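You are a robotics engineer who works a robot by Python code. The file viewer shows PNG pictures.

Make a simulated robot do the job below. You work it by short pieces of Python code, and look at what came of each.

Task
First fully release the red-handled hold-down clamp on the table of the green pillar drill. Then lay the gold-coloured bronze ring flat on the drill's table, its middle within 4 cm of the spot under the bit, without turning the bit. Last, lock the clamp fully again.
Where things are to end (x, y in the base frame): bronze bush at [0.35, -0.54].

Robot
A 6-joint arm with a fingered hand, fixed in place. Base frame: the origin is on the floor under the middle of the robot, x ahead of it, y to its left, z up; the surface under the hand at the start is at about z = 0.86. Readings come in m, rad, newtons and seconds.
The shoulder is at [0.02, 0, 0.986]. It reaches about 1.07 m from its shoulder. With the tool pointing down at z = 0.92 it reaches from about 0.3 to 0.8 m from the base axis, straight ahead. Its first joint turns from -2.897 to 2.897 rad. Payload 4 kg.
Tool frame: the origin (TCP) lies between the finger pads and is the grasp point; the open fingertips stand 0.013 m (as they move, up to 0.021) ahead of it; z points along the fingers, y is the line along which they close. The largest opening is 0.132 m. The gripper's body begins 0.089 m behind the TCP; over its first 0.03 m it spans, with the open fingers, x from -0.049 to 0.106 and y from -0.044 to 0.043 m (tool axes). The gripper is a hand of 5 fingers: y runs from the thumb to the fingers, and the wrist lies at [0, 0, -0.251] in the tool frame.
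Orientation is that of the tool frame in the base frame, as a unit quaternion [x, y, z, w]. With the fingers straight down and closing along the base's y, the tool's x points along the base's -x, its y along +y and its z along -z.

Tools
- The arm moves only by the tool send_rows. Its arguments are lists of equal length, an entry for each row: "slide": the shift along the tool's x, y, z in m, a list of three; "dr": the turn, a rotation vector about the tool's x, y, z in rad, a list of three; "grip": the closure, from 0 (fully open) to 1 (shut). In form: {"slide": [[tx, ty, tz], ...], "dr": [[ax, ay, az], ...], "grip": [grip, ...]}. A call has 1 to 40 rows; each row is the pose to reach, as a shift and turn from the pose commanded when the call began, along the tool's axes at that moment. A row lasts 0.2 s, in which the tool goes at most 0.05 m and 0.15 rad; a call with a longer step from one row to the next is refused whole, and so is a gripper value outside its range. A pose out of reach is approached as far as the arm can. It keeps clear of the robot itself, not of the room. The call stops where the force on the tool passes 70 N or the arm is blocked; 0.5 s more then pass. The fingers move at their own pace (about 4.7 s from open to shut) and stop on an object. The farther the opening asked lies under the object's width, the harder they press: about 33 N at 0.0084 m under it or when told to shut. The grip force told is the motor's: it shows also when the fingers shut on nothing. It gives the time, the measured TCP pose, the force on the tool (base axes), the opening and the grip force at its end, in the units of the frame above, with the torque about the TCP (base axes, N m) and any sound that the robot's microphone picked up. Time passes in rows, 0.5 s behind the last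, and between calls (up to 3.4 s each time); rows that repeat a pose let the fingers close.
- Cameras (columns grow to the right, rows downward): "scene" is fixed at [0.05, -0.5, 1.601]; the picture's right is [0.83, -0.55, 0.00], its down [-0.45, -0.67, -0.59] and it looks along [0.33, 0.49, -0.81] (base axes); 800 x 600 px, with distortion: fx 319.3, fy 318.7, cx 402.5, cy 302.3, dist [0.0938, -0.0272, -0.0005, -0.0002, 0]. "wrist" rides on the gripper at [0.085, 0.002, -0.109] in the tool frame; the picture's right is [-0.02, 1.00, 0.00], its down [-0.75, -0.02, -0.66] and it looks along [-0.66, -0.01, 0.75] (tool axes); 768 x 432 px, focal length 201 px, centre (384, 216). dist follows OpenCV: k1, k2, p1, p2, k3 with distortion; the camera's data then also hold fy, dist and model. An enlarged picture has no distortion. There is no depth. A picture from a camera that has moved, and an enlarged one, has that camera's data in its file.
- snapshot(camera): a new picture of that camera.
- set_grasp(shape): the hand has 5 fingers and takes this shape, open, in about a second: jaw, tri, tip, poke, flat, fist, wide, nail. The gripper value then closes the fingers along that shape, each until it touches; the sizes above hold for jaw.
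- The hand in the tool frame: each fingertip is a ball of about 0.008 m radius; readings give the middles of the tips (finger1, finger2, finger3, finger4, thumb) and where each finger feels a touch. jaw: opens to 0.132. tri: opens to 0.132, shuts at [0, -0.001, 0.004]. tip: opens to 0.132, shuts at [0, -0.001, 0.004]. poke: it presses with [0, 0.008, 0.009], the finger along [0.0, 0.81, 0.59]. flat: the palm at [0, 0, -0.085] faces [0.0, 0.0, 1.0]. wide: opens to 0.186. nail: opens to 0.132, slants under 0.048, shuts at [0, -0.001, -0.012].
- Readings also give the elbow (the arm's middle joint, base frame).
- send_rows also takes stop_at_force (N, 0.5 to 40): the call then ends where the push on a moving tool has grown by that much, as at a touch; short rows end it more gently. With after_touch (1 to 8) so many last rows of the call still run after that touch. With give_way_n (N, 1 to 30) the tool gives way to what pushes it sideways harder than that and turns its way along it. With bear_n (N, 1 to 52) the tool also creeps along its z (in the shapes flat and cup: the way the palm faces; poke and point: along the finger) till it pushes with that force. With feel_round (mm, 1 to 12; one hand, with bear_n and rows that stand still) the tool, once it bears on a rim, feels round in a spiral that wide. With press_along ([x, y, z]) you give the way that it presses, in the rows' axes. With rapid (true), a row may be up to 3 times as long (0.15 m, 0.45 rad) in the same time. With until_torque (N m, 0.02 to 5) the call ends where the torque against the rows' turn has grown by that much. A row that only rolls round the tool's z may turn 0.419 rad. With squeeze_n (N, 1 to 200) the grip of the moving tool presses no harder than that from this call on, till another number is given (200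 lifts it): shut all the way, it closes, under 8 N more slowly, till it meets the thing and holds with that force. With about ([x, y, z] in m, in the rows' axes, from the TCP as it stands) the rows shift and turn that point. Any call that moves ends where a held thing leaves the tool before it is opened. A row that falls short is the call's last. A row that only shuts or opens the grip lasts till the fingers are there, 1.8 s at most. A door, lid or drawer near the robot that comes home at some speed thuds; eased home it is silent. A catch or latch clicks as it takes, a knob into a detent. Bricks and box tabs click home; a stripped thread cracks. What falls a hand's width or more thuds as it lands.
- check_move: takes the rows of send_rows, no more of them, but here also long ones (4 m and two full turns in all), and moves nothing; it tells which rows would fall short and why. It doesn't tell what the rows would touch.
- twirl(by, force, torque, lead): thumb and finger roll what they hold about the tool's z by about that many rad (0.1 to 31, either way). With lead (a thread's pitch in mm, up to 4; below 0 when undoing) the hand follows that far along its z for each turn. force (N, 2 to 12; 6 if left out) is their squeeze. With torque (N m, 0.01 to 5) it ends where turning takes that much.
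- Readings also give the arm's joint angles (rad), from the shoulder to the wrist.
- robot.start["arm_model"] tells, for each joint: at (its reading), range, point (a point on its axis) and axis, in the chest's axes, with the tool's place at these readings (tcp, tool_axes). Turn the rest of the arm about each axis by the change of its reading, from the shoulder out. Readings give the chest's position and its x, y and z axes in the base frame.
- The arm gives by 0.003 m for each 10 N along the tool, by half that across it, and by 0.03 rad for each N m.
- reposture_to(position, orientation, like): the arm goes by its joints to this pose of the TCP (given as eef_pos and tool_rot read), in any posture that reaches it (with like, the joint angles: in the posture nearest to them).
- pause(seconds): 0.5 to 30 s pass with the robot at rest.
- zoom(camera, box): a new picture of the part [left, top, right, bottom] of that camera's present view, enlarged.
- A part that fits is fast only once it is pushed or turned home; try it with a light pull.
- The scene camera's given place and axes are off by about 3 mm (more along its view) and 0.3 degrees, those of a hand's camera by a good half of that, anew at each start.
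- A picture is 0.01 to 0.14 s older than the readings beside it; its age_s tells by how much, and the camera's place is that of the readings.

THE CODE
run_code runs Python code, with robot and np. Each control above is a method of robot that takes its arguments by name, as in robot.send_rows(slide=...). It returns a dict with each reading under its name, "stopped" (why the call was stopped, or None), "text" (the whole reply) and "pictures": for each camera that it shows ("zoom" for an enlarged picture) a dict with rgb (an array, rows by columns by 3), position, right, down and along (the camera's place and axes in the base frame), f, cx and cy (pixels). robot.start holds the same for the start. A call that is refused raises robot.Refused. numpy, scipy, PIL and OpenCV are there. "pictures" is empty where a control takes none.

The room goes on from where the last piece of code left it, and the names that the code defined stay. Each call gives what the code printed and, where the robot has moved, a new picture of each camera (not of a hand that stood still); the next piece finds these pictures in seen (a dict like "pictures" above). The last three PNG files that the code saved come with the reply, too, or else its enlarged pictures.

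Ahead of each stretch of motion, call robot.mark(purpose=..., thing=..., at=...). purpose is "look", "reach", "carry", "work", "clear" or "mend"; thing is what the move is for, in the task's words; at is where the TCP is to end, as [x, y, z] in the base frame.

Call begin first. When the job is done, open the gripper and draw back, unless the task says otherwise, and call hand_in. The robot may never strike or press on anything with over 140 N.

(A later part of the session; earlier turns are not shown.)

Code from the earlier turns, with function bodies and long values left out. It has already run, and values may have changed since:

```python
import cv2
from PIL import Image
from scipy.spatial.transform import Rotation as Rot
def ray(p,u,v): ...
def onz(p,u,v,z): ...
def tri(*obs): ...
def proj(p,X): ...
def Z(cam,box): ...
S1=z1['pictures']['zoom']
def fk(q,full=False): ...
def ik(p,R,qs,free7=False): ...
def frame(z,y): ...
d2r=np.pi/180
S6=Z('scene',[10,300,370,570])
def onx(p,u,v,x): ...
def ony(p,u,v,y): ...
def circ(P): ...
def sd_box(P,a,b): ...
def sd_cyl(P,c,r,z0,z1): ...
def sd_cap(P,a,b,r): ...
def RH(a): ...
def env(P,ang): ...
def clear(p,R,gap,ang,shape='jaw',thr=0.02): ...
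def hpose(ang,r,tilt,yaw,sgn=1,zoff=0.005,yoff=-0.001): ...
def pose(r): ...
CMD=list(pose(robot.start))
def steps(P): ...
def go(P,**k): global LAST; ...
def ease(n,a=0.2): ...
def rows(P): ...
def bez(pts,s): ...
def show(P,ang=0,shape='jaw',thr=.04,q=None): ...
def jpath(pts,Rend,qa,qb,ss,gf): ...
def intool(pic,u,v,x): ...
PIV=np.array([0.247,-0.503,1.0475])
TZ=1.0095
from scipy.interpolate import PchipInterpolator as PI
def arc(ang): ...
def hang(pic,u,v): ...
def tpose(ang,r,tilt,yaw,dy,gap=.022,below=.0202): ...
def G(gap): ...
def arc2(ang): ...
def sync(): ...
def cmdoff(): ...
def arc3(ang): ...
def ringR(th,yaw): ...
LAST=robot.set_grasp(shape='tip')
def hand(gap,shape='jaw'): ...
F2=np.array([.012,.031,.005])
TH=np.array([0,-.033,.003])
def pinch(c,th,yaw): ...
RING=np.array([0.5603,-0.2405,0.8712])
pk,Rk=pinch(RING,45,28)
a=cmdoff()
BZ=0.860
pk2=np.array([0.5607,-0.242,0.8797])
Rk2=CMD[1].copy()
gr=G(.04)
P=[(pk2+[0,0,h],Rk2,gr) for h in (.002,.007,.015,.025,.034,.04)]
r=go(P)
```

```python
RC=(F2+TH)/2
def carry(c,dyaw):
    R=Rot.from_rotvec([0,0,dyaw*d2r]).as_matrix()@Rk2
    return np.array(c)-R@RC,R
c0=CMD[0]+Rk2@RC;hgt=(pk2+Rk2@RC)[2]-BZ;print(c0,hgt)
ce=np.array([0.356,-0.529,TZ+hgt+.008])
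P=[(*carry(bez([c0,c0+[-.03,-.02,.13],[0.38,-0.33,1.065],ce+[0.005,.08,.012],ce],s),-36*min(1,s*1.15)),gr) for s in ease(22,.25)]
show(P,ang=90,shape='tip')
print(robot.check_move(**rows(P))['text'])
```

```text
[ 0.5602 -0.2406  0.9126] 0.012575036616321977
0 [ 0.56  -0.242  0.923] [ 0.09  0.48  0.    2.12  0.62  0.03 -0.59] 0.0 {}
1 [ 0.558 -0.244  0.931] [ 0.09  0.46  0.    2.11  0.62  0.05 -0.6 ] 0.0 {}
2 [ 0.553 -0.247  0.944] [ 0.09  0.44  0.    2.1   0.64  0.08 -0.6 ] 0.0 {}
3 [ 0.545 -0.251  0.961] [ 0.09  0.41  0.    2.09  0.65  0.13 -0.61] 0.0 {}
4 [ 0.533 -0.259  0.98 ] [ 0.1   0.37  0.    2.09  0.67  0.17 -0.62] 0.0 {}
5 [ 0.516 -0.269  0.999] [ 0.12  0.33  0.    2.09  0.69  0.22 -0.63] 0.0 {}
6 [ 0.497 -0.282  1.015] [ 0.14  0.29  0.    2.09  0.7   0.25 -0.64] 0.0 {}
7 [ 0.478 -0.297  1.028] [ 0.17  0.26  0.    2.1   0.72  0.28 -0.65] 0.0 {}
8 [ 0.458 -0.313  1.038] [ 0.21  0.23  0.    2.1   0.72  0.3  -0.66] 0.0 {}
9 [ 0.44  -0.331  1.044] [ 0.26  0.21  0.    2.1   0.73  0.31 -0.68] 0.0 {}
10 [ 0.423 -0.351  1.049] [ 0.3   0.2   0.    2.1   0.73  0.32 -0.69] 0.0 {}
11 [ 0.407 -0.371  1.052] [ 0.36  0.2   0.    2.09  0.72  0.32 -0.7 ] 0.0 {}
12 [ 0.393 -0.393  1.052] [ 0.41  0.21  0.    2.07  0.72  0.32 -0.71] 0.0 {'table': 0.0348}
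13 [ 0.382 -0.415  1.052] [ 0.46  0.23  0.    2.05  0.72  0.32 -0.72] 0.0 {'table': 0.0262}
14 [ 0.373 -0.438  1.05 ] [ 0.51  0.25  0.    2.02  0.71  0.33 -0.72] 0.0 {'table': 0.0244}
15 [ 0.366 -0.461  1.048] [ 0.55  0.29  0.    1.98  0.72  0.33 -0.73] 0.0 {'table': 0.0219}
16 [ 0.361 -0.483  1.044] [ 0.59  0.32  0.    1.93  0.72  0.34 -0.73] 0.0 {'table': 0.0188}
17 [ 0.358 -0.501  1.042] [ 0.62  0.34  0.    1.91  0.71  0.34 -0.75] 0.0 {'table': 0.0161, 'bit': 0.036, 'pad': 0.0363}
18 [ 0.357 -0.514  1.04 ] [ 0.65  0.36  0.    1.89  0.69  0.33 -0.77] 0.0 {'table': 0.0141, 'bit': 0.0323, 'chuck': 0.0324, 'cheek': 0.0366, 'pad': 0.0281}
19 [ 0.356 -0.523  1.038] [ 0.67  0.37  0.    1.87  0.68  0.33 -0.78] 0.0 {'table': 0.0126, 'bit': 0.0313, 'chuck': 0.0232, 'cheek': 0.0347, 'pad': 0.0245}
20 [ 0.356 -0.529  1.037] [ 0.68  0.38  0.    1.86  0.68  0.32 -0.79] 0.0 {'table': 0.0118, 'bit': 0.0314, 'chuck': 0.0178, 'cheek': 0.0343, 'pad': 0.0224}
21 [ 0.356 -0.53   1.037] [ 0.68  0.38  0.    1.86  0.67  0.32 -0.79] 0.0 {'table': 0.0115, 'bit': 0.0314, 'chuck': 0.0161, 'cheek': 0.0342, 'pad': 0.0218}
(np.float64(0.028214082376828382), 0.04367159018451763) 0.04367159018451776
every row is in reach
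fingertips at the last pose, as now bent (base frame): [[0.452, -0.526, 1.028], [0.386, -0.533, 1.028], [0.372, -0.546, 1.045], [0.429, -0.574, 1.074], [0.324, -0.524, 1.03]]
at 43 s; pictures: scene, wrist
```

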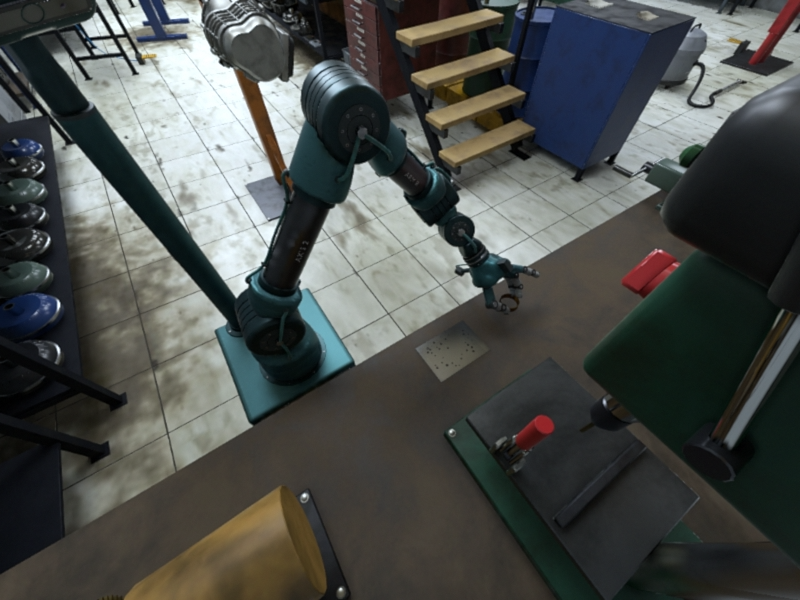

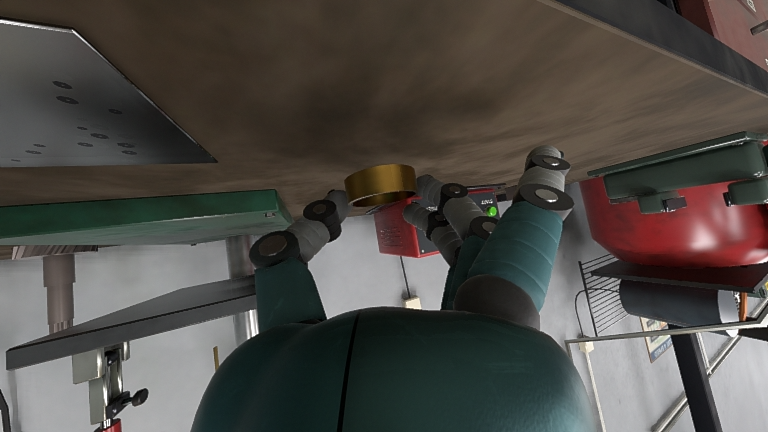

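```python
def totool(pic,p,R):
    d=dict(pic);d['position']=R.T@(pic['position']-p)
    for k in ('right','down','along'): d[k]=R.T@pic[k]
    return d
Sb=Z('scene',[470,360,630,480])
Sc=Z('scene',[445,235,555,320])
A_=totool(S6,*pose(robot.start));B_=totool(Sb,np.array([0.353,-0.5001,1.0507]),Rot.from_quat([0.855,0.078,0.135,0.495]).as_matrix())
print(tri((A_,675,125),(B_,75,165)),tri((A_,706,112),(B_,65,193)))
print(tri((A_,665,270),(B_,200,190)))
```

```text
(array([-0.0591,  0.0019, -0.1255]), [0.0016, 0.0016]) (array([-0.0688,  0.0022, -0.123 ]), [0.0023, 0.0023])
(array([-0.0317, -0.0174, -0.0758]), [0.0042, 0.0042])
at 43 s; pictures: 080_zoom.png, 081_zoom.png
```

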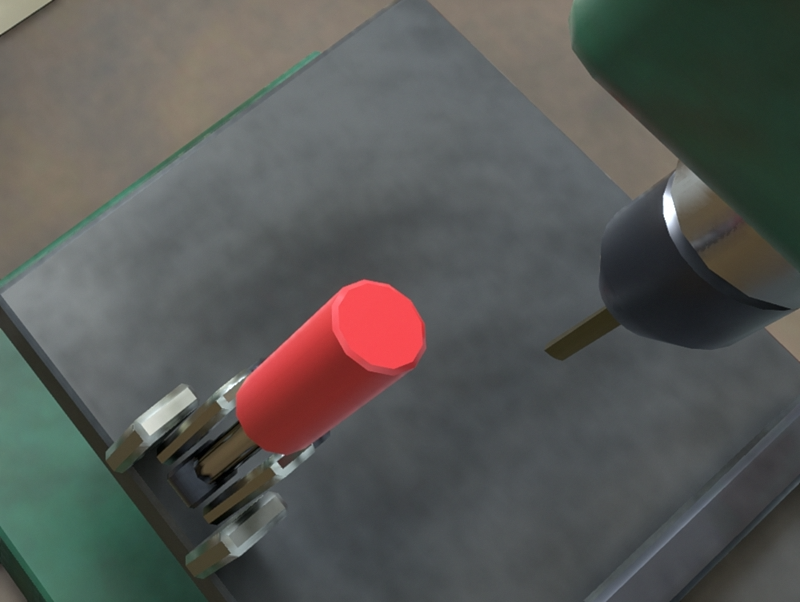

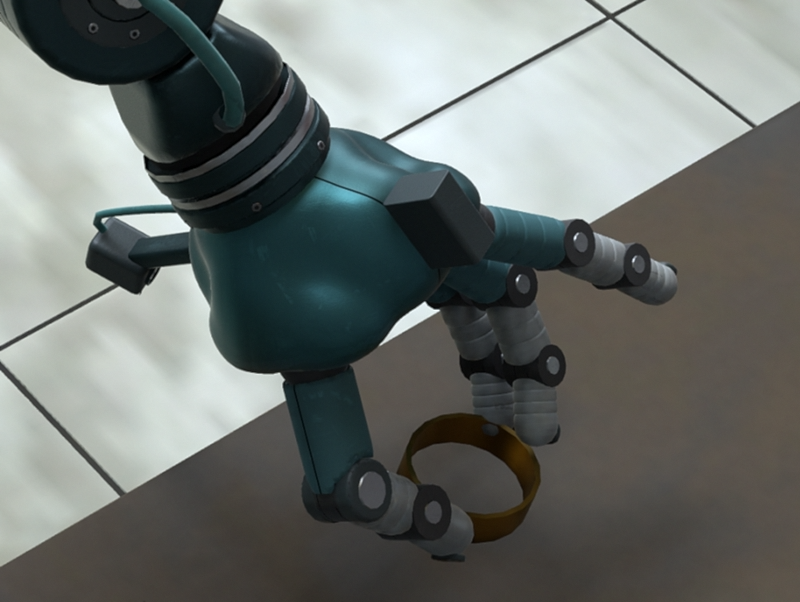

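```python
blk=np.array([[-.07,y,z] for y in (-.013,0,.013) for z in (-.108,-.135)])
print(env(blk@P[-1][1].T+P[-1][0],90)['chuck'])
r=go(P)
W14=Z('wrist',[284,110,524,290]);S12=Z('scene',[470,360,650,495])
```

```text
[0.0233 0.0407 0.0169 0.0357 0.0144 0.0334]
time_s: 47.2
eef_pos: [0.3538, -0.5282, 1.0361]
tool_rot: [0.745, 0.547, -0.256, 0.284]
wrist_force: [-0.4, 0.4, -0.5]
torque: [0.0, -0.03, 0.01]
finger_gap: 0.0406
finger_force: 3.2
shape: tip
fingertips: [[0.0345, 0.0916, -0.0028], [0.0118, 0.0297, 0.0059], [-0.0117, 0.0247, 0.0044], [-0.0347, 0.09, -0.003], [-0.0001, -0.0322, 0.003]]
touch: [-, [0.0104, 0.0239, 0.0053], -, -, [0.0009, -0.0226, 0.004]]
joint angles: [0.677, 0.377, 0.0, 1.868, 0.675, 0.319, -0.784]
elbow: [0.1792, -0.1294, 1.3942]
joints allow a turn about the tool's z of: [3.665, -2.094]
chest position: [0.0001, -0.0002, 0.9849]
chest axes: [[1.0, 0.0, 0.0], [0.0, 1.0, 0.0], [0.0, 0.0, 1.0]]
err [-0.0018  0.0022 -0.0011] [-0.0001 -0.0001  0.0015]
at 47 s; pictures: scene, wrist, 083_zoom.png, 084_zoom.png
```

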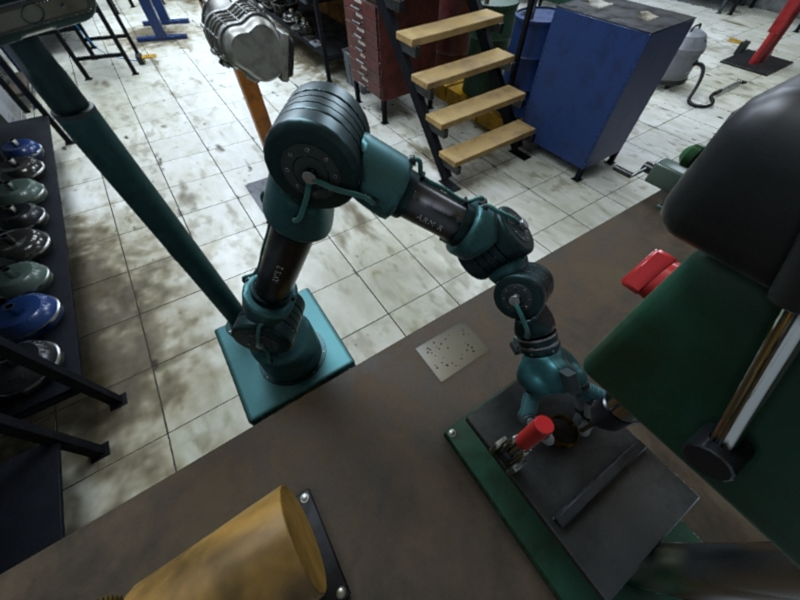

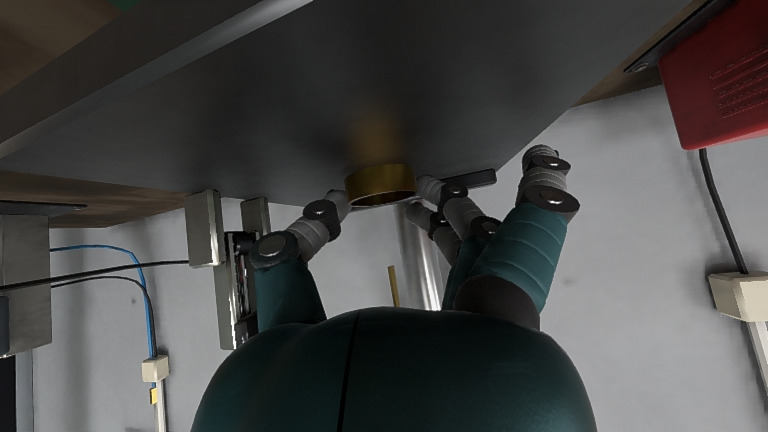

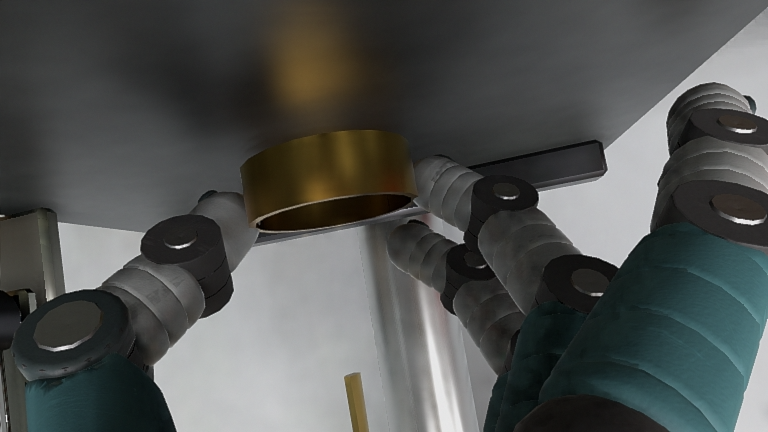

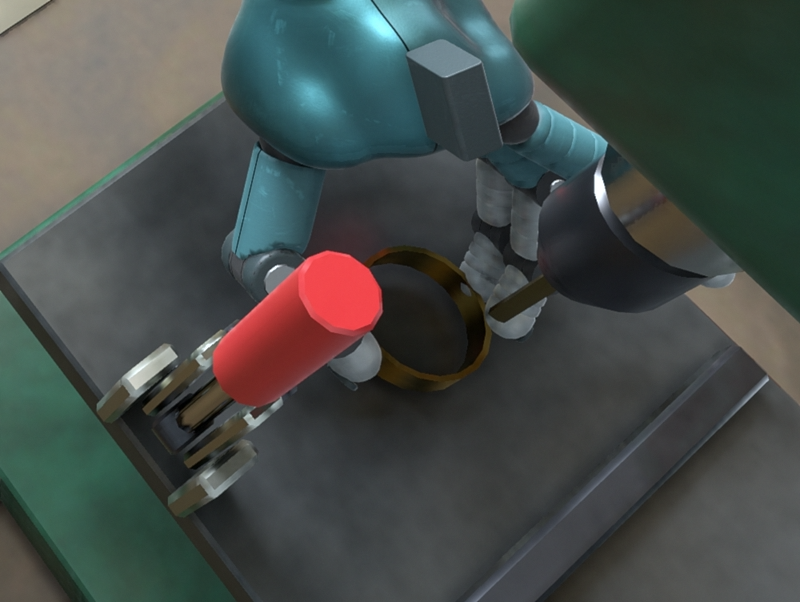

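```python
a=cmdoff();CMD[0]=CMD[0]+a
p0,R0=CMD
P=[(p0+np.array([0,-y,-h]),R0,gr) for y,h in ((.0015,.0015),(.003,.0035),(.004,.0055),(.004,.007),(.004,.008),(.004,.009),(.004,.010),(.004,.011),(.004,.012),(.004,.013))]
r=go(P,stop_at_force=2)
W14=Z('wrist',[284,110,524,290])
```

```text
vs my CMD [-0.0016  0.001  -0.001 ] vs measured [ 0.0002 -0.0013  0.0001]
time_s: 49.1
eef_pos: [0.3532, -0.5328, 1.0299]
tool_rot: [0.746, 0.545, -0.257, 0.284]
wrist_force: [1.1, -0.2, 1.4]
torque: [0.0, -0.03, 0.0]
finger_gap: 0.0407
finger_force: 3.3
shape: tip
fingertips: [[0.0345, 0.0916, -0.0028], [0.0118, 0.0297, 0.0059], [-0.0117, 0.0247, 0.0044], [-0.0347, 0.09, -0.003], [-0.0001, -0.0322, 0.003]]
touch: [-, [0.0116, 0.0241, 0.0053], -, -, [0.0004, -0.0238, 0.0045]]
joint angles: [0.688, 0.389, 0.0, 1.866, 0.667, 0.307, -0.782]
elbow: [0.183, -0.1345, 1.3922]
joints allow a turn about the tool's z of: [3.665, -2.094]
chest position: [0.0001, -0.0002, 0.9849]
chest axes: [[1.0, 0.0, 0.0], [0.0, 1.0, 0.0], [0.0, 0.0, 1.0]]
stopped in row 7: the force on the tool changed by as much as was asked; the commanded pose now lies on the row's line, as far along as the tool got
err [-0.0008  0.0007  0.0067] [-0.0016 -0.0003 -0.0031]
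at 49 s; pictures: scene, wrist, 088_zoom.png
```

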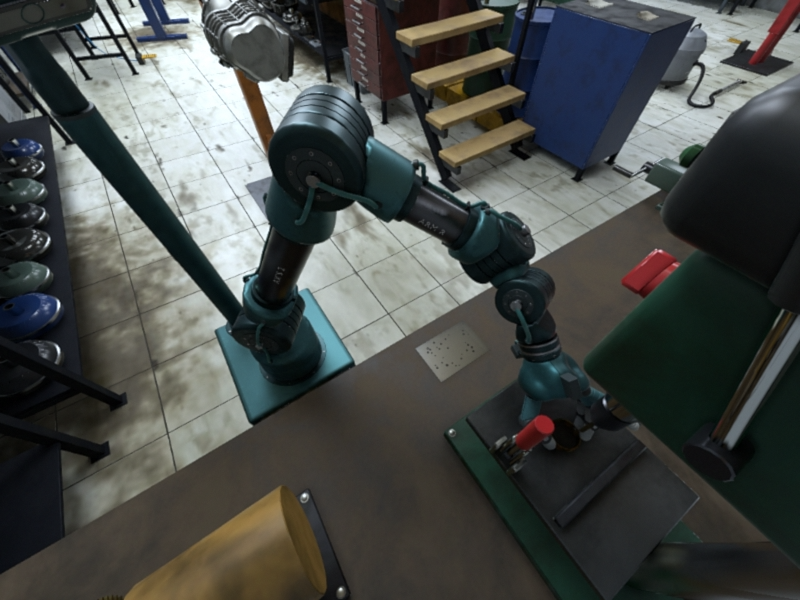

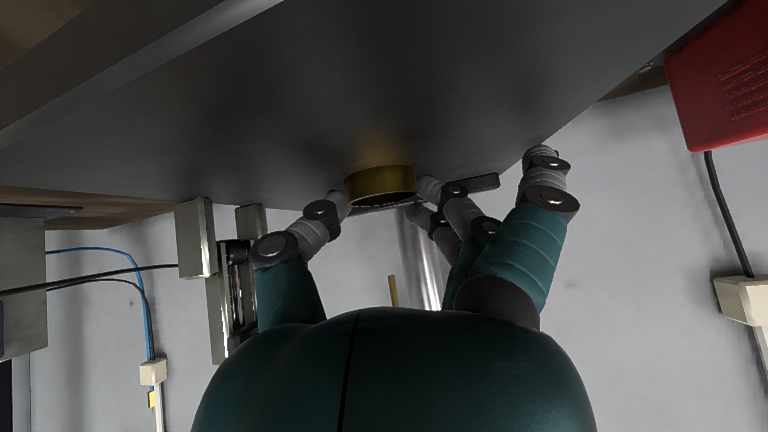

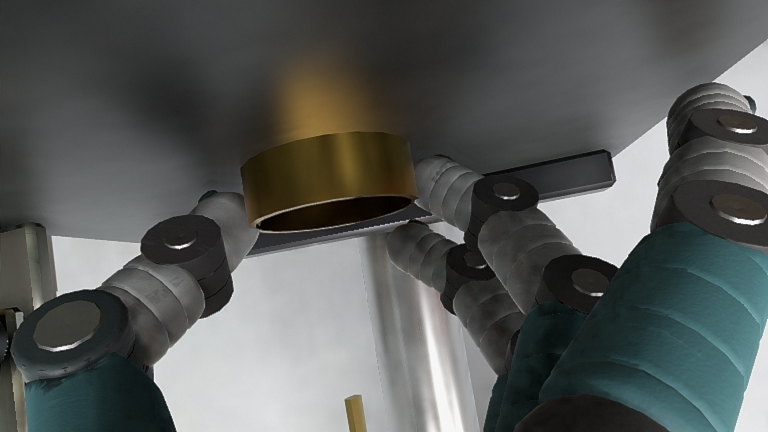

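```python
a=cmdoff();CMD[0]=CMD[0]+a;TZ=1.010
p0,R0=CMD
back=-R0[:,2].copy();back[2]=0;back/=np.linalg.norm(back);print(back)
pl=pose(LAST)[0]
P=[(pl+[0,0,h],R0,G(.060)) for h in (.0003,.0008,.0015,.003)]
pw=np.array([0.345,-0.425,1.085])
P+=[(bez([P[3][0],P[3][0]+back*.03+[0,0,.012],pw+[0.01,-.03,-.025],pw],s),R0,G(.060)) for s in ease(9,.35)]
show(P,ang=90,shape='tip',thr=.03)
assert all(min(v for k,v in clear(p,R,.06,90,'tip',1).items() if k!='table')>.009 for p,R,g in P)
robot.mark(purpose='clear',thing='gold-coloured bronze ring',at=pw.tolist())
r=go(P,squeeze_n=200)
assert not r['stopped']
LAST=robot.set_grasp(shape='jaw');print(LAST['fingertips'])
W15=Z('wrist',[264,70,504,250]);S15=Z('scene',[470,360,650,495])
```

```text
vs my CMD [ 0.0008 -0.0005 -0.0013] vs measured [ 0.0008 -0.0005 -0.0013]
[0.1044 0.9945 0.    ]
0 [ 0.353 -0.533  1.03 ] [ 0.69  0.39  0.    1.87  0.67  0.31 -0.78] 0.0 {'table': 0.0036, 'chuck': 0.0143, 'cheek': 0.0223, 'carm': 0.0284, 'pad': 0.0198}
1 [ 0.353 -0.533  1.031] [ 0.69  0.39  0.    1.87  0.67  0.31 -0.78] 0.0 {'table': 0.0041, 'chuck': 0.0142, 'cheek': 0.0223, 'carm': 0.0284, 'pad': 0.0199}
2 [ 0.353 -0.533  1.031] [ 0.69  0.39  0.    1.87  0.67  0.31 -0.78] 0.0 {'table': 0.0048, 'chuck': 0.014, 'cheek': 0.0223, 'carm': 0.0284, 'pad': 0.02}
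3 [ 0.353 -0.533  1.033] [ 0.69  0.38  0.    1.86  0.67  0.31 -0.78] 0.0 {'table': 0.0063, 'chuck': 0.0138, 'cheek': 0.0223, 'carm': 0.0284, 'pad': 0.0198}
4 [ 0.353 -0.53   1.034] [ 0.68  0.38  0.    1.87  0.67  0.31 -0.78] 0.0 {'table': 0.0073, 'chuck': 0.0161, 'cheek': 0.0225, 'carm': 0.029, 'pad': 0.0202}
5 [ 0.354 -0.523  1.037] [ 0.67  0.37  0.    1.88  0.68  0.32 -0.78] 0.0 {'table': 0.0103, 'chuck': 0.0238, 'cheek': 0.0234, 'pad': 0.0228}
6 [ 0.355 -0.508  1.042] [ 0.64  0.35  0.    1.9   0.7   0.33 -0.76] 0.0 {'table': 0.0158, 'cheek': 0.0285, 'pad': 0.0285}
7 [ 0.354 -0.489  1.05 ] [ 0.61  0.31  0.    1.93  0.72  0.35 -0.75] 0.0 {'table': 0.0233}
8 [ 0.353 -0.469  1.059] [ 0.57  0.28  0.    1.95  0.75  0.37 -0.73] 0.0 {}
9 [ 0.351 -0.45   1.068] [ 0.53  0.25  0.    1.98  0.77  0.39 -0.72] 0.0 {}
10 [ 0.348 -0.435  1.077] [ 0.5   0.22  0.    1.99  0.79  0.42 -0.72] 0.0 {}
11 [ 0.346 -0.427  1.083] [ 0.49  0.2   0.    2.    0.81  0.43 -0.72] 0.0 {}
12 [ 0.345 -0.425  1.085] [ 0.48  0.19  0.    2.    0.81  0.43 -0.72] 0.0 {}
(np.float64(0.021872858091350207), 0.0) 0.0
time_s: 52.0
eef_pos: [0.3453, -0.4251, 1.0843]
tool_rot: [0.745, 0.547, -0.256, 0.284]
wrist_force: [-0.1, -0.7, 0.5]
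torque: [0.01, 0.03, 0.02]
finger_gap: 0.0591
finger_force: 0.0
shape: tip
fingertips: [[0.035, 0.1005, -0.0112], [0.0121, 0.0383, 0.0066], [-0.0118, 0.0376, 0.0056], [-0.035, 0.1017, -0.0119], [-0.0003, -0.0395, 0.0026]]
joint angles: [0.483, 0.195, 0.0, 2.002, 0.81, 0.433, -0.724]
elbow: [0.1334, -0.0583, 1.4269]
joints allow a turn about the tool's z of: [3.665, -2.269]
chest position: [0.0001, -0.0002, 0.9849]
chest axes: [[1.0, 0.0, 0.0], [0.0, 1.0, 0.0], [0.0, 0.0, 1.0]]
err [ 0.0003 -0.0001 -0.0007] [0.0015 0.0002 0.0046]
[[0.0351, 0.0761, 0.0038], [0.0114, 0.0716, 0.006], [-0.0121, 0.0741, 0.0048], [-0.0351, 0.0753, 0.0049], [-0.0001, -0.0709, 0.0058]]
at 53 s; pictures: scene, wrist, 093_zoom.png, 094_zoom.png
```

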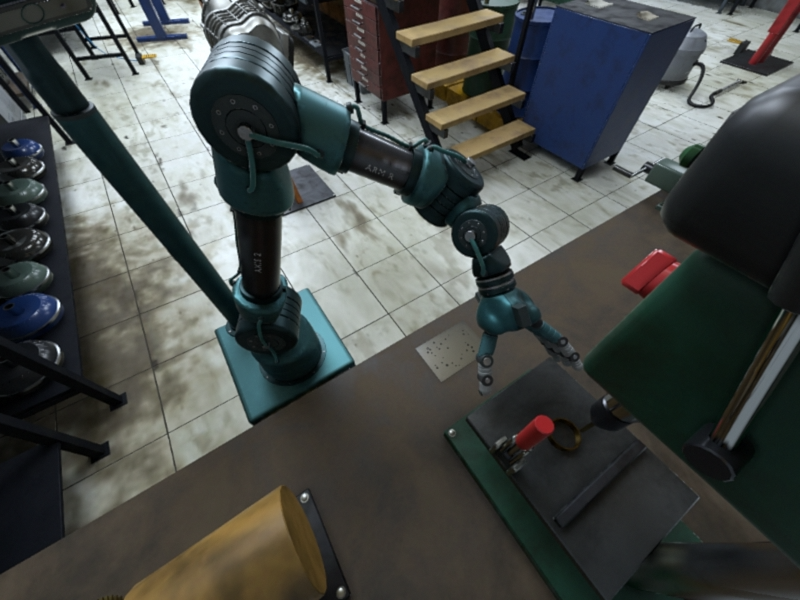

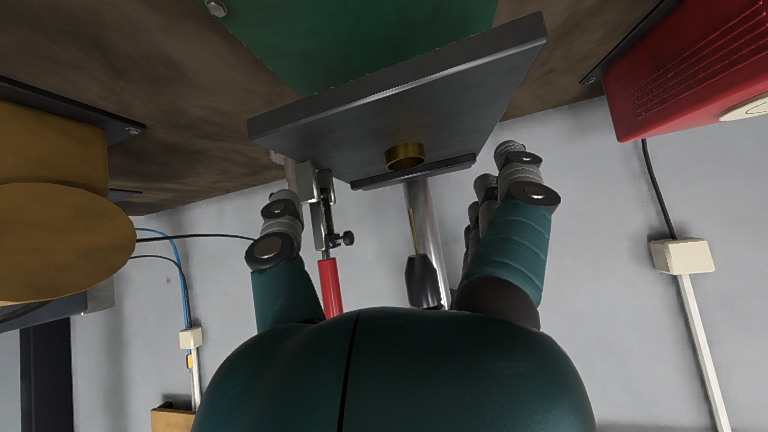

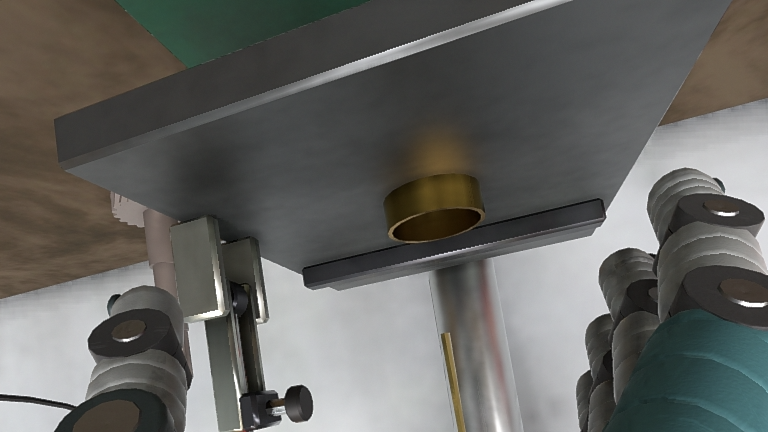

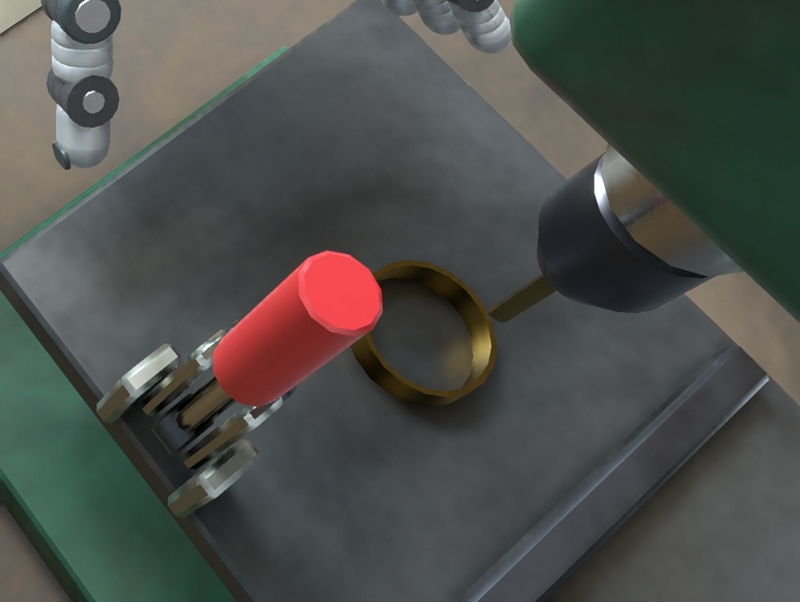

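```python
print(tri((W15,438,224),(S15,428,329)))
RP=np.array([0.353,-0.5315])
_env=env
def env(P,ang):
    d=_env(P,ang);d['ring']=sd_cyl(P,RP,.0245,TZ,TZ+.015);return d
def bpose(ang,r,tilt,yaw,dy,gap=.024,above=.0205):
    R=RH(ang)@Rot.from_rotvec([tilt*d2r,0,0]).as_matrix()@Rot.from_rotvec([0,0,yaw*d2r]).as_matrix()@frame([0,-1,0],[0,0,-1])
    return PIV+RH(ang)@np.array([r,dy,above])-R@np.array([0,-gap/2-.0095,.003]),R
def arcL(ang):
    return bpose(ang,.114,PI([-15,0,30,60,90],[30,30,24,17,12])(ang),PI([-15,0,35,90],[0,0,0,-20])(ang),PI([-15,0,20,45,90],[.001,.001,.002,.002,0])(ang))
q=np.array(LAST['joint angles'])
for ang in (90,80,70,60,55,50,45,40,35,30,25,20,15,10,5,0,-3,-6):
    p,R=arcL(ang);q,e=ik(p,R,q);print(ang,q.round(2),round(e,4),clear(p,R,.024,ang,thr=.025),env(blk@R.T+p,ang)['chuck'].min().round(3),env(blk@R.T+p,ang)['head'].min().round(3))
```

```text
(array([ 0.3549, -0.527 ,  1.0293]), [0.0009, 0.0009])
90 [ 0.85 -0.04  0.    2.3   0.49 -0.27 -1.24] 0.0 {'handle': 0.0012, 'carm': 0.009, 'pad': 0.0069} 0.14 0.072
80 [ 0.75  0.02  0.    2.32  0.64 -0.34 -1.3 ] 0.0 {'handle': 0.0012, 'carm': 0.0082, 'pad': 0.0055} 0.131 0.074
70 [ 0.69  0.07  0.    2.33  0.73 -0.4  -1.39] 0.0 {'chuck': 0.0197, 'handle': 0.0012, 'carm': 0.0079, 'pad': 0.0046} 0.127 0.08
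60 [ 0.66  0.11  0.    2.33  0.77 -0.45 -1.51] 0.0 {'chuck': 0.0146, 'handle': 0.0013, 'carm': 0.0079, 'pad': 0.0043} 0.125 0.09
55 [ 0.65  0.13  0.    2.33  0.76 -0.45 -1.58] 0.0 {'chuck': 0.0163, 'handle': 0.0013, 'carm': 0.0079, 'pad': 0.0042} 0.124 0.096
50 [ 0.65  0.14  0.    2.32  0.75 -0.45 -1.67] 0.0 {'chuck': 0.0193, 'handle': 0.0013, 'carm': 0.0079, 'pad': 0.0042} 0.123 0.101
45 [ 0.64  0.15  0.    2.31  0.74 -0.43 -1.76] 0.0 {'chuck': 0.0227, 'handle': 0.0013, 'carm': 0.0079, 'pad': 0.0043} 0.123 0.106
40 [ 0.64  0.16  0.    2.29  0.72 -0.4  -1.85] 0.0 {'chuck': 0.0175, 'handle': 0.0013, 'carm': 0.0079, 'pad': 0.0045} 0.123 0.111
35 [ 0.63  0.17  0.    2.27  0.72 -0.35 -1.93] 0.0 {'chuck': 0.0137, 'handle': 0.0013, 'carm': 0.0078, 'pad': 0.0047} 0.124 0.116
30 [ 0.61  0.19  0.    2.25  0.72 -0.3  -2.01] 0.0 {'chuck': 0.0134, 'handle': 0.0013, 'carm': 0.0077, 'pad': 0.0049} 0.125 0.122
25 [ 0.6   0.2   0.    2.22  0.73 -0.25 -2.09] 0.0 {'chuck': 0.017, 'handle': 0.0013, 'carm': 0.0077, 'pad': 0.0053} 0.126 0.129
20 [ 0.59  0.22  0.    2.2   0.74 -0.19 -2.16] 0.0 {'chuck': 0.0216, 'handle': 0.0013, 'carm': 0.0077, 'pad': 0.0057} 0.129 0.137
15 [ 0.57  0.24  0.    2.17  0.75 -0.14 -2.24] 0.0 {'handle': 0.0013, 'carm': 0.0077, 'pad': 0.006} 0.131 0.146
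10 [ 0.56  0.27  0.    2.15  0.77 -0.08 -2.31] 0.0 {'handle': 0.0013, 'carm': 0.0076, 'pad': 0.0062, 'ring': 0.0223} 0.133 0.156
5 [ 0.54  0.3   0.    2.12  0.81 -0.04 -2.37] 0.0 {'table': 0.0188, 'handle': 0.0012, 'carm': 0.0076, 'pad': 0.0063, 'ring': 0.0173} 0.136 0.167
0 [ 0.53  0.33  0.    2.1   0.85 -0.01 -2.42] 0.0 {'table': 0.0119, 'handle': 0.0012, 'carm': 0.0075, 'pad': 0.0063, 'ring': 0.0155} 0.14 0.181
-3 [ 0.52  0.36  0.    2.1   0.87  0.01 -2.45] 0.0 {'table': 0.0041, 'handle': 0.0012, 'carm': 0.0075, 'pad': 0.0063, 'ring': 0.0157} 0.143 0.189
-6 [ 0.51  0.38  0.    2.09  0.9   0.02 -2.48] 0.0 {'table': -0.0036, 'handle': 0.0012, 'carm': 0.0075, 'pad': 0.0063, 'ring': 0.0159} 0.147 0.198
at 53 s; pictures: none, as the robot has not moved
```

```python
def arcL(ang,gap=.024,above=.0205):
    return bpose(ang,.117,PI([-15,0,30,60,90],[37,37,26,17,12])(ang),PI([-15,0,35,90],[0,0,0,-20])(ang),PI([-15,0,20,45,90],[.002,.002,.002,.002,0])(ang),gap,above)
a=cmdoff();CMD[0]=CMD[0]+a
pL,RL=arcL(90,.034,.0255)
qa=np.array(LAST['joint angles']);qb,e=ik(pL,RL,qa)
ss=ease(20,.25)
P=jpath([CMD[0],CMD[0]+[-.04,.01,.05],pL-RL[:,2]*.075,pL],RL,qa,qb,ss,lambda s:0)
P=[(p,R,G(.034)*min(1,(i+1)/17.5)) for i,(p,R,g) in enumerate(P)]
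show(P,ang=90,thr=.03)
m=min(min(clear(p,R,.1325*(1-g),90,'jaw',1).values()) for p,R,g in P);print(m)
assert m>.004
robot.mark(purpose='reach',thing='red-handled hold-down clamp',at=pL.tolist())
r=go(P)
W16=Z('wrist',[264,70,544,290]);S16=Z('scene',[450,340,650,490])
```

```text
vs my CMD [-0.0002  0.0001 -0.    ] vs measured [-0.0005  0.0003  0.0008]
0 [ 0.344 -0.425  1.086] [ 0.48  0.19  0.    2.01  0.81  0.43 -0.73] 0.0 {}
1 [ 0.342 -0.424  1.089] [ 0.48  0.17  0.    2.02  0.8   0.42 -0.74] 0.0 {}
2 [ 0.337 -0.423  1.094] [ 0.49  0.15  0.    2.04  0.79  0.39 -0.76] 0.0 {}
3 [ 0.331 -0.422  1.101] [ 0.49  0.12  0.    2.07  0.78  0.36 -0.78] 0.0 {}
4 [ 0.323 -0.422  1.11 ] [ 0.51  0.08  0.    2.11  0.76  0.32 -0.81] 0.0 {}
5 [ 0.313 -0.422  1.12 ] [ 0.52  0.04  0.    2.14  0.74  0.27 -0.85] 0.0 {}
6 [ 0.303 -0.423  1.129] [ 0.54  0.    0.    2.18  0.72  0.23 -0.88] 0.0 {}
7 [ 0.294 -0.424  1.138] [ 0.56 -0.03  0.    2.21  0.7   0.18 -0.91] 0.0 {}
8 [ 0.284 -0.427  1.146] [ 0.59 -0.06  0.    2.23  0.67  0.13 -0.95] 0.0 {}
9 [ 0.275 -0.43   1.154] [ 0.62 -0.09  0.    2.25  0.65  0.09 -0.98] 0.0 {}
10 [ 0.267 -0.435  1.16 ] [ 0.65 -0.1   0.    2.27  0.63  0.04 -1.02] 0.0 {}
11 [ 0.26  -0.44   1.165] [ 0.68 -0.11  0.    2.29  0.61 -0.01 -1.05] 0.0 {}
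12 [ 0.254 -0.447  1.169] [ 0.71 -0.12  0.    2.3   0.59 -0.05 -1.09] 0.0 {}
13 [ 0.249 -0.455  1.171] [ 0.74 -0.12  0.    2.31  0.57 -0.1  -1.12] 0.0 {}
14 [ 0.246 -0.465  1.172] [ 0.78 -0.1   0.    2.31  0.55 -0.14 -1.16] 0.0 {'handle': 0.0218}
15 [ 0.245 -0.475  1.171] [ 0.81 -0.09  0.    2.31  0.53 -0.19 -1.19] 0.0 {'handle': 0.0139, 'pad': 0.0282}
16 [ 0.245 -0.483  1.169] [ 0.83 -0.07  0.    2.31  0.51 -0.22 -1.21] 0.0 {'handle': 0.0088, 'carm': 0.0238, 'pad': 0.02}
17 [ 0.246 -0.489  1.167] [ 0.84 -0.05  0.    2.3   0.5  -0.24 -1.23] 0.0 {'handle': 0.0074, 'carm': 0.018, 'pad': 0.0145}
18 [ 0.247 -0.493  1.166] [ 0.85 -0.04  0.    2.3   0.5  -0.26 -1.24] 0.0 {'handle': 0.0065, 'carm': 0.0154, 'pad': 0.0116}
19 [ 0.247 -0.495  1.166] [ 0.85 -0.04  0.    2.3   0.49 -0.26 -1.24] 0.0 {'handle': 0.0061, 'carm': 0.0147, 'pad': 0.0105}
(np.float64(0.013739064772428691), 0.05263460255523558) 0.05263546642402099
0.0062
time_s: 57.5
eef_pos: [0.247, -0.4951, 1.167]
tool_rot: [0.518, 0.636, -0.359, 0.447]
wrist_force: [0.2, 0.8, -0.5]
torque: [0.0, 0.0, -0.04]
finger_gap: 0.0336
finger_force: 0.1
shape: jaw
fingertips: [[0.0348, 0.0246, 0.006], [0.0116, 0.0249, 0.0059], [-0.012, 0.0239, 0.005], [-0.0344, 0.0257, 0.0052], [0.0, -0.0263, 0.0027]]
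joint angles: [0.85, -0.038, 0.0, 2.297, 0.497, -0.257, -1.236]
elbow: [0.0346, -0.0137, 1.441]
joints allow a turn about the tool's z of: [4.189, -1.745]
chest position: [0.0001, -0.0002, 0.9849]
chest axes: [[1.0, 0.0, 0.0], [0.0, 1.0, 0.0], [0.0, 0.0, 1.0]]
err [ 0.0002 -0.0004  0.0015] [ 0.003  -0.0059 -0.0011]
at 57 s; pictures: scene, wrist, 098_zoom.png, 099_zoom.png
```

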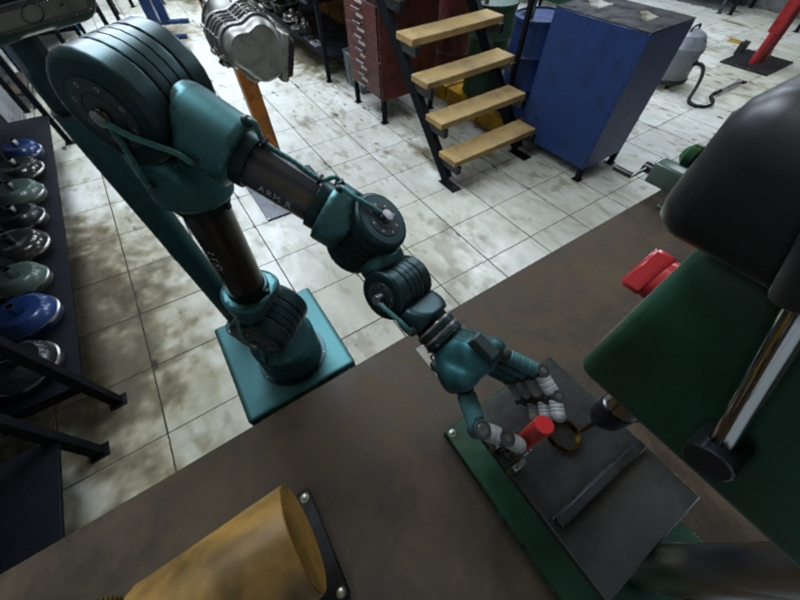

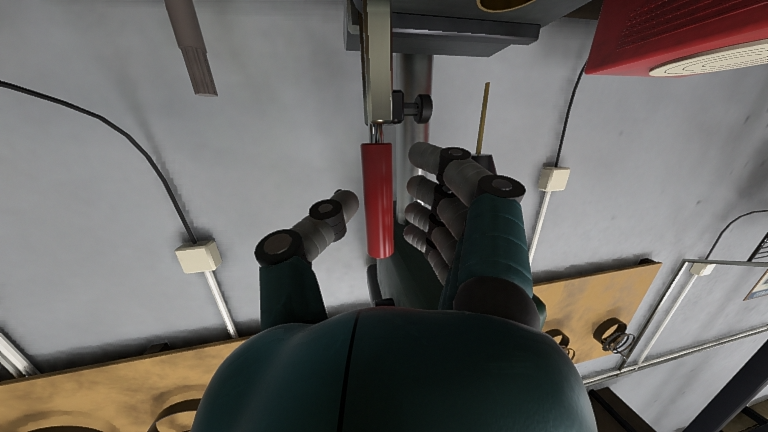

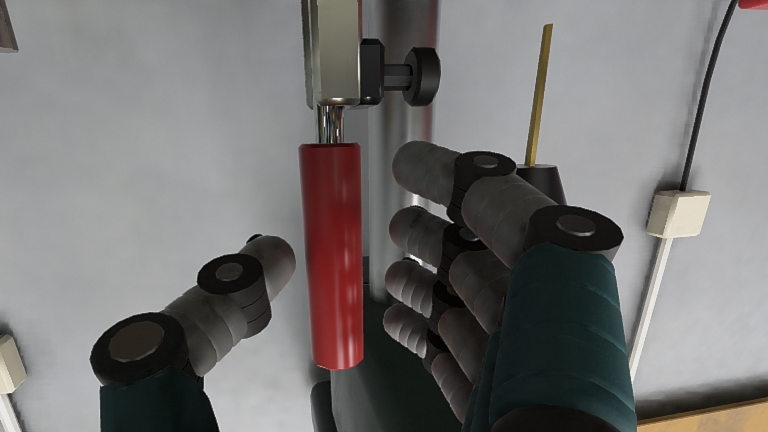

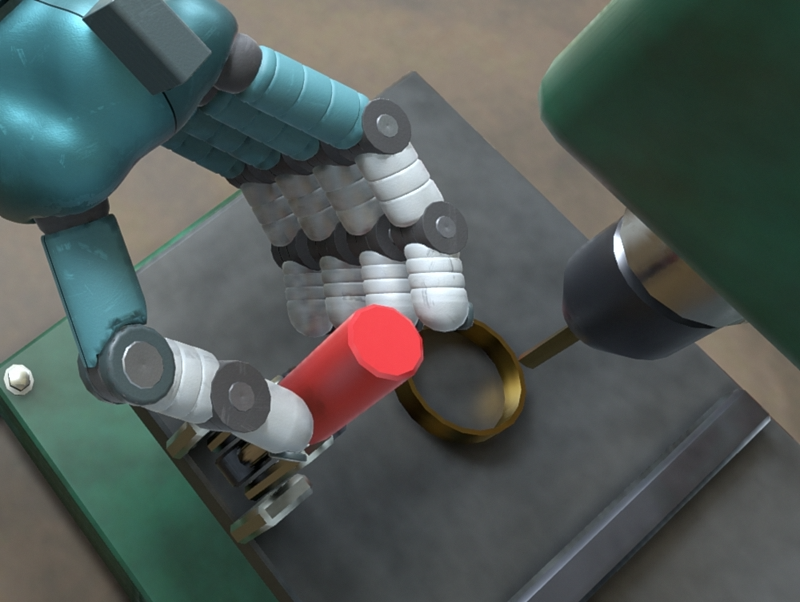

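```python
a=cmdoff();CMD[0]=CMD[0]+a
A=90-91*ease(39,.08)
P=[]
for i,an in enumerate(A):
    gap=max(.024,.034-.005*(i+1));P.append((*arcL(an,gap,.0205+(gap-.024)/2),G(gap)))
cl=[clear(p,R,.1325*(1-g),an,'jaw',1) for (p,R,g),an in zip(P,A)]
mn={k:min(c[k] for c in cl) for k in cl[0]};print(mn,steps(P))
assert min(mn['chuck'],mn['bit'],mn['ring'],mn['table'])>.009
robot.mark(purpose='work',thing='red-handled hold-down clamp',at=P[-1][0].tolist())
r=go(P,stop_at_force=32)
W17=Z('wrist',[264,60,584,300]);S17=Z('scene',[470,360,630,480])
for an in (0,5,10): print(an,proj(W17,PIV+RH(an)@np.array([.161,0,0])),proj(W17,PIV+RH(an)@np.array([.078,0,0])))
```

```text
vs my CMD [-0.      0.0001 -0.    ] vs measured [-0.0002  0.0004 -0.0016]
{'table': 0.0112, 'bench': 0.1612, 'base': 0.1312, 'bit': 0.0252, 'chuck': 0.0117, 'head': 0.0588, 'button': 0.0867, 'cover': 0.1802, 'gold': 0.2263, 'cheek': 0.0576, 'handle': 0.0012, 'carm': 0.0101, 'pad': 0.0072, 'ring': 0.0215} (np.float64(0.005180303483948962), 0.049272864559792635)
time_s: 65.6
eef_pos: [0.3629, -0.484, 1.0498]
tool_rot: [-0.005, 0.896, -0.444, -0.006]
wrist_force: [0.0, 0.4, -0.4]
torque: [0.0, 0.0, 0.03]
finger_gap: 0.0246
finger_force: 0.0
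shape: jaw
fingertips: [[0.0345, 0.02, 0.0048], [0.0113, 0.0197, 0.0052], [-0.0125, 0.0197, 0.0051], [-0.0353, 0.0198, 0.0048], [0.0004, -0.0218, 0.0027]]
joint angles: [0.56, 0.307, 0.0, 2.033, 0.756, 0.147, -2.519]
elbow: [0.169, -0.0953, 1.4056]
joints allow a turn about the tool's z of: [5.411, -0.349]
chest position: [0.0001, -0.0002, 0.9849]
chest axes: [[1.0, 0.0, 0.0], [0.0, 1.0, 0.0], [0.0, 0.0, 1.0]]
heard: click
err [-0.0012  0.0017 -0.0008] [ 0.0049 -0.0023  0.0036]
0 [[293.378  309.5724]] [[283.9175 140.6251]]
5 [[269.3093 321.4462]] [[267.2045 144.1904]]
10 [[243.1249 332.4137]] [[249.4902 146.1201]]
at 66 s; pictures: scene, wrist, 103_zoom.png, 104_zoom.png
```

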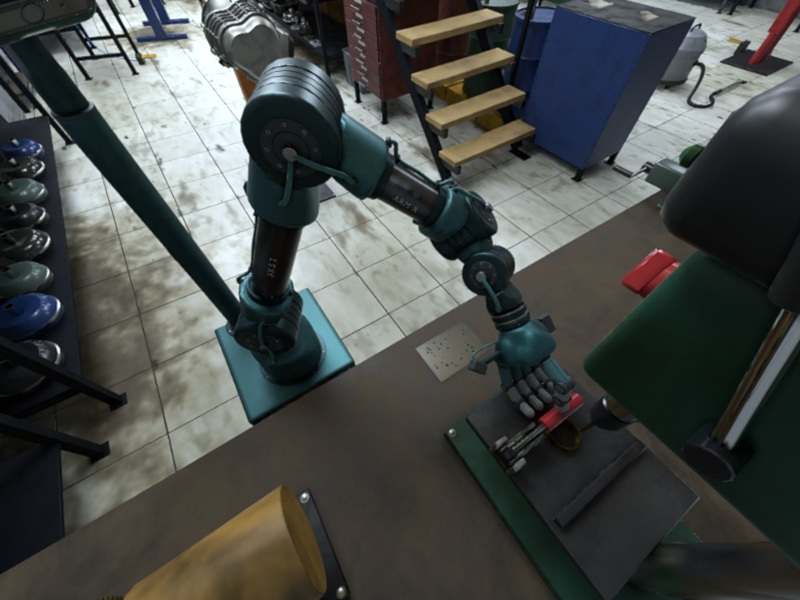

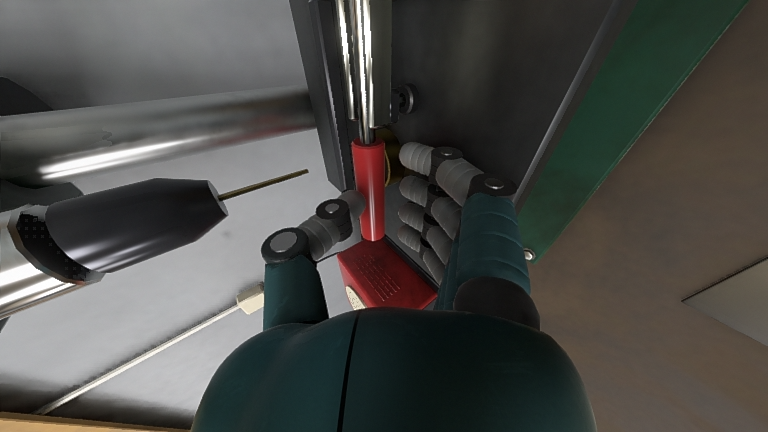

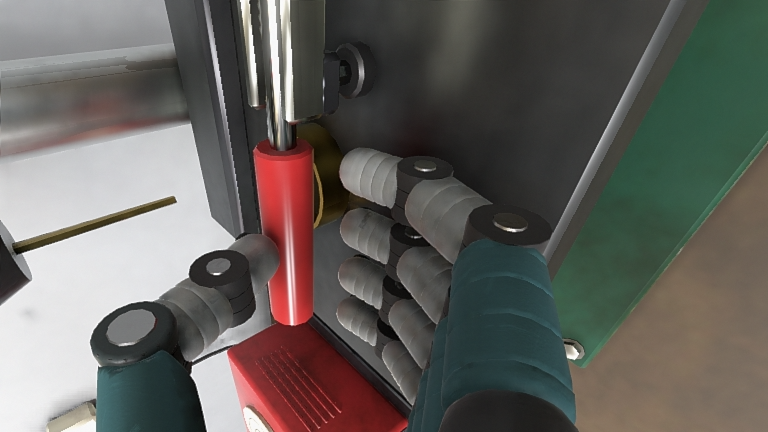

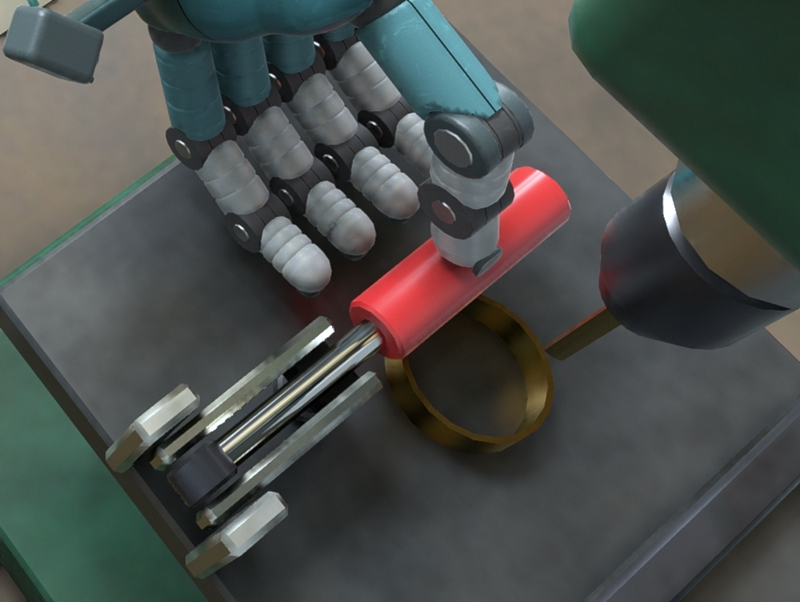

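```python
S18=Z('scene',[470,370,630,490])
def redm(im):
    im=im.astype(float);return (im[...,0]>1.6*im[...,1])&(im[...,0]>90)
a_,b_=S1['rgb'],S18['rgb']
ov=b_.copy()
cs,_=cv2.findContours(redm(a_).astype(np.uint8),cv2.RETR_EXTERNAL,cv2.CHAIN_APPROX_NONE)
cv2.drawContours(ov,cs,-1,(0,255,0),1)
Image.fromarray(ov[90:400,270:680]).resize((1230,930),Image.LANCZOS).save('cmp.png')
print(proj(S1,PIV+RH(0)@np.array([.161,0,0])),proj(S1,PIV+RH(1)@np.array([.161,0,0])))
Image.fromarray(np.hstack([a_[110:340,520:800],b_[110:340,520:800]])).resize((1400,575),Image.LANCZOS).save('cmp2.png')
```

```text
[[545.0833 156.2476]] [[548.5789 153.433 ]]
at 66 s; pictures: cmp.png, cmp2.png
```

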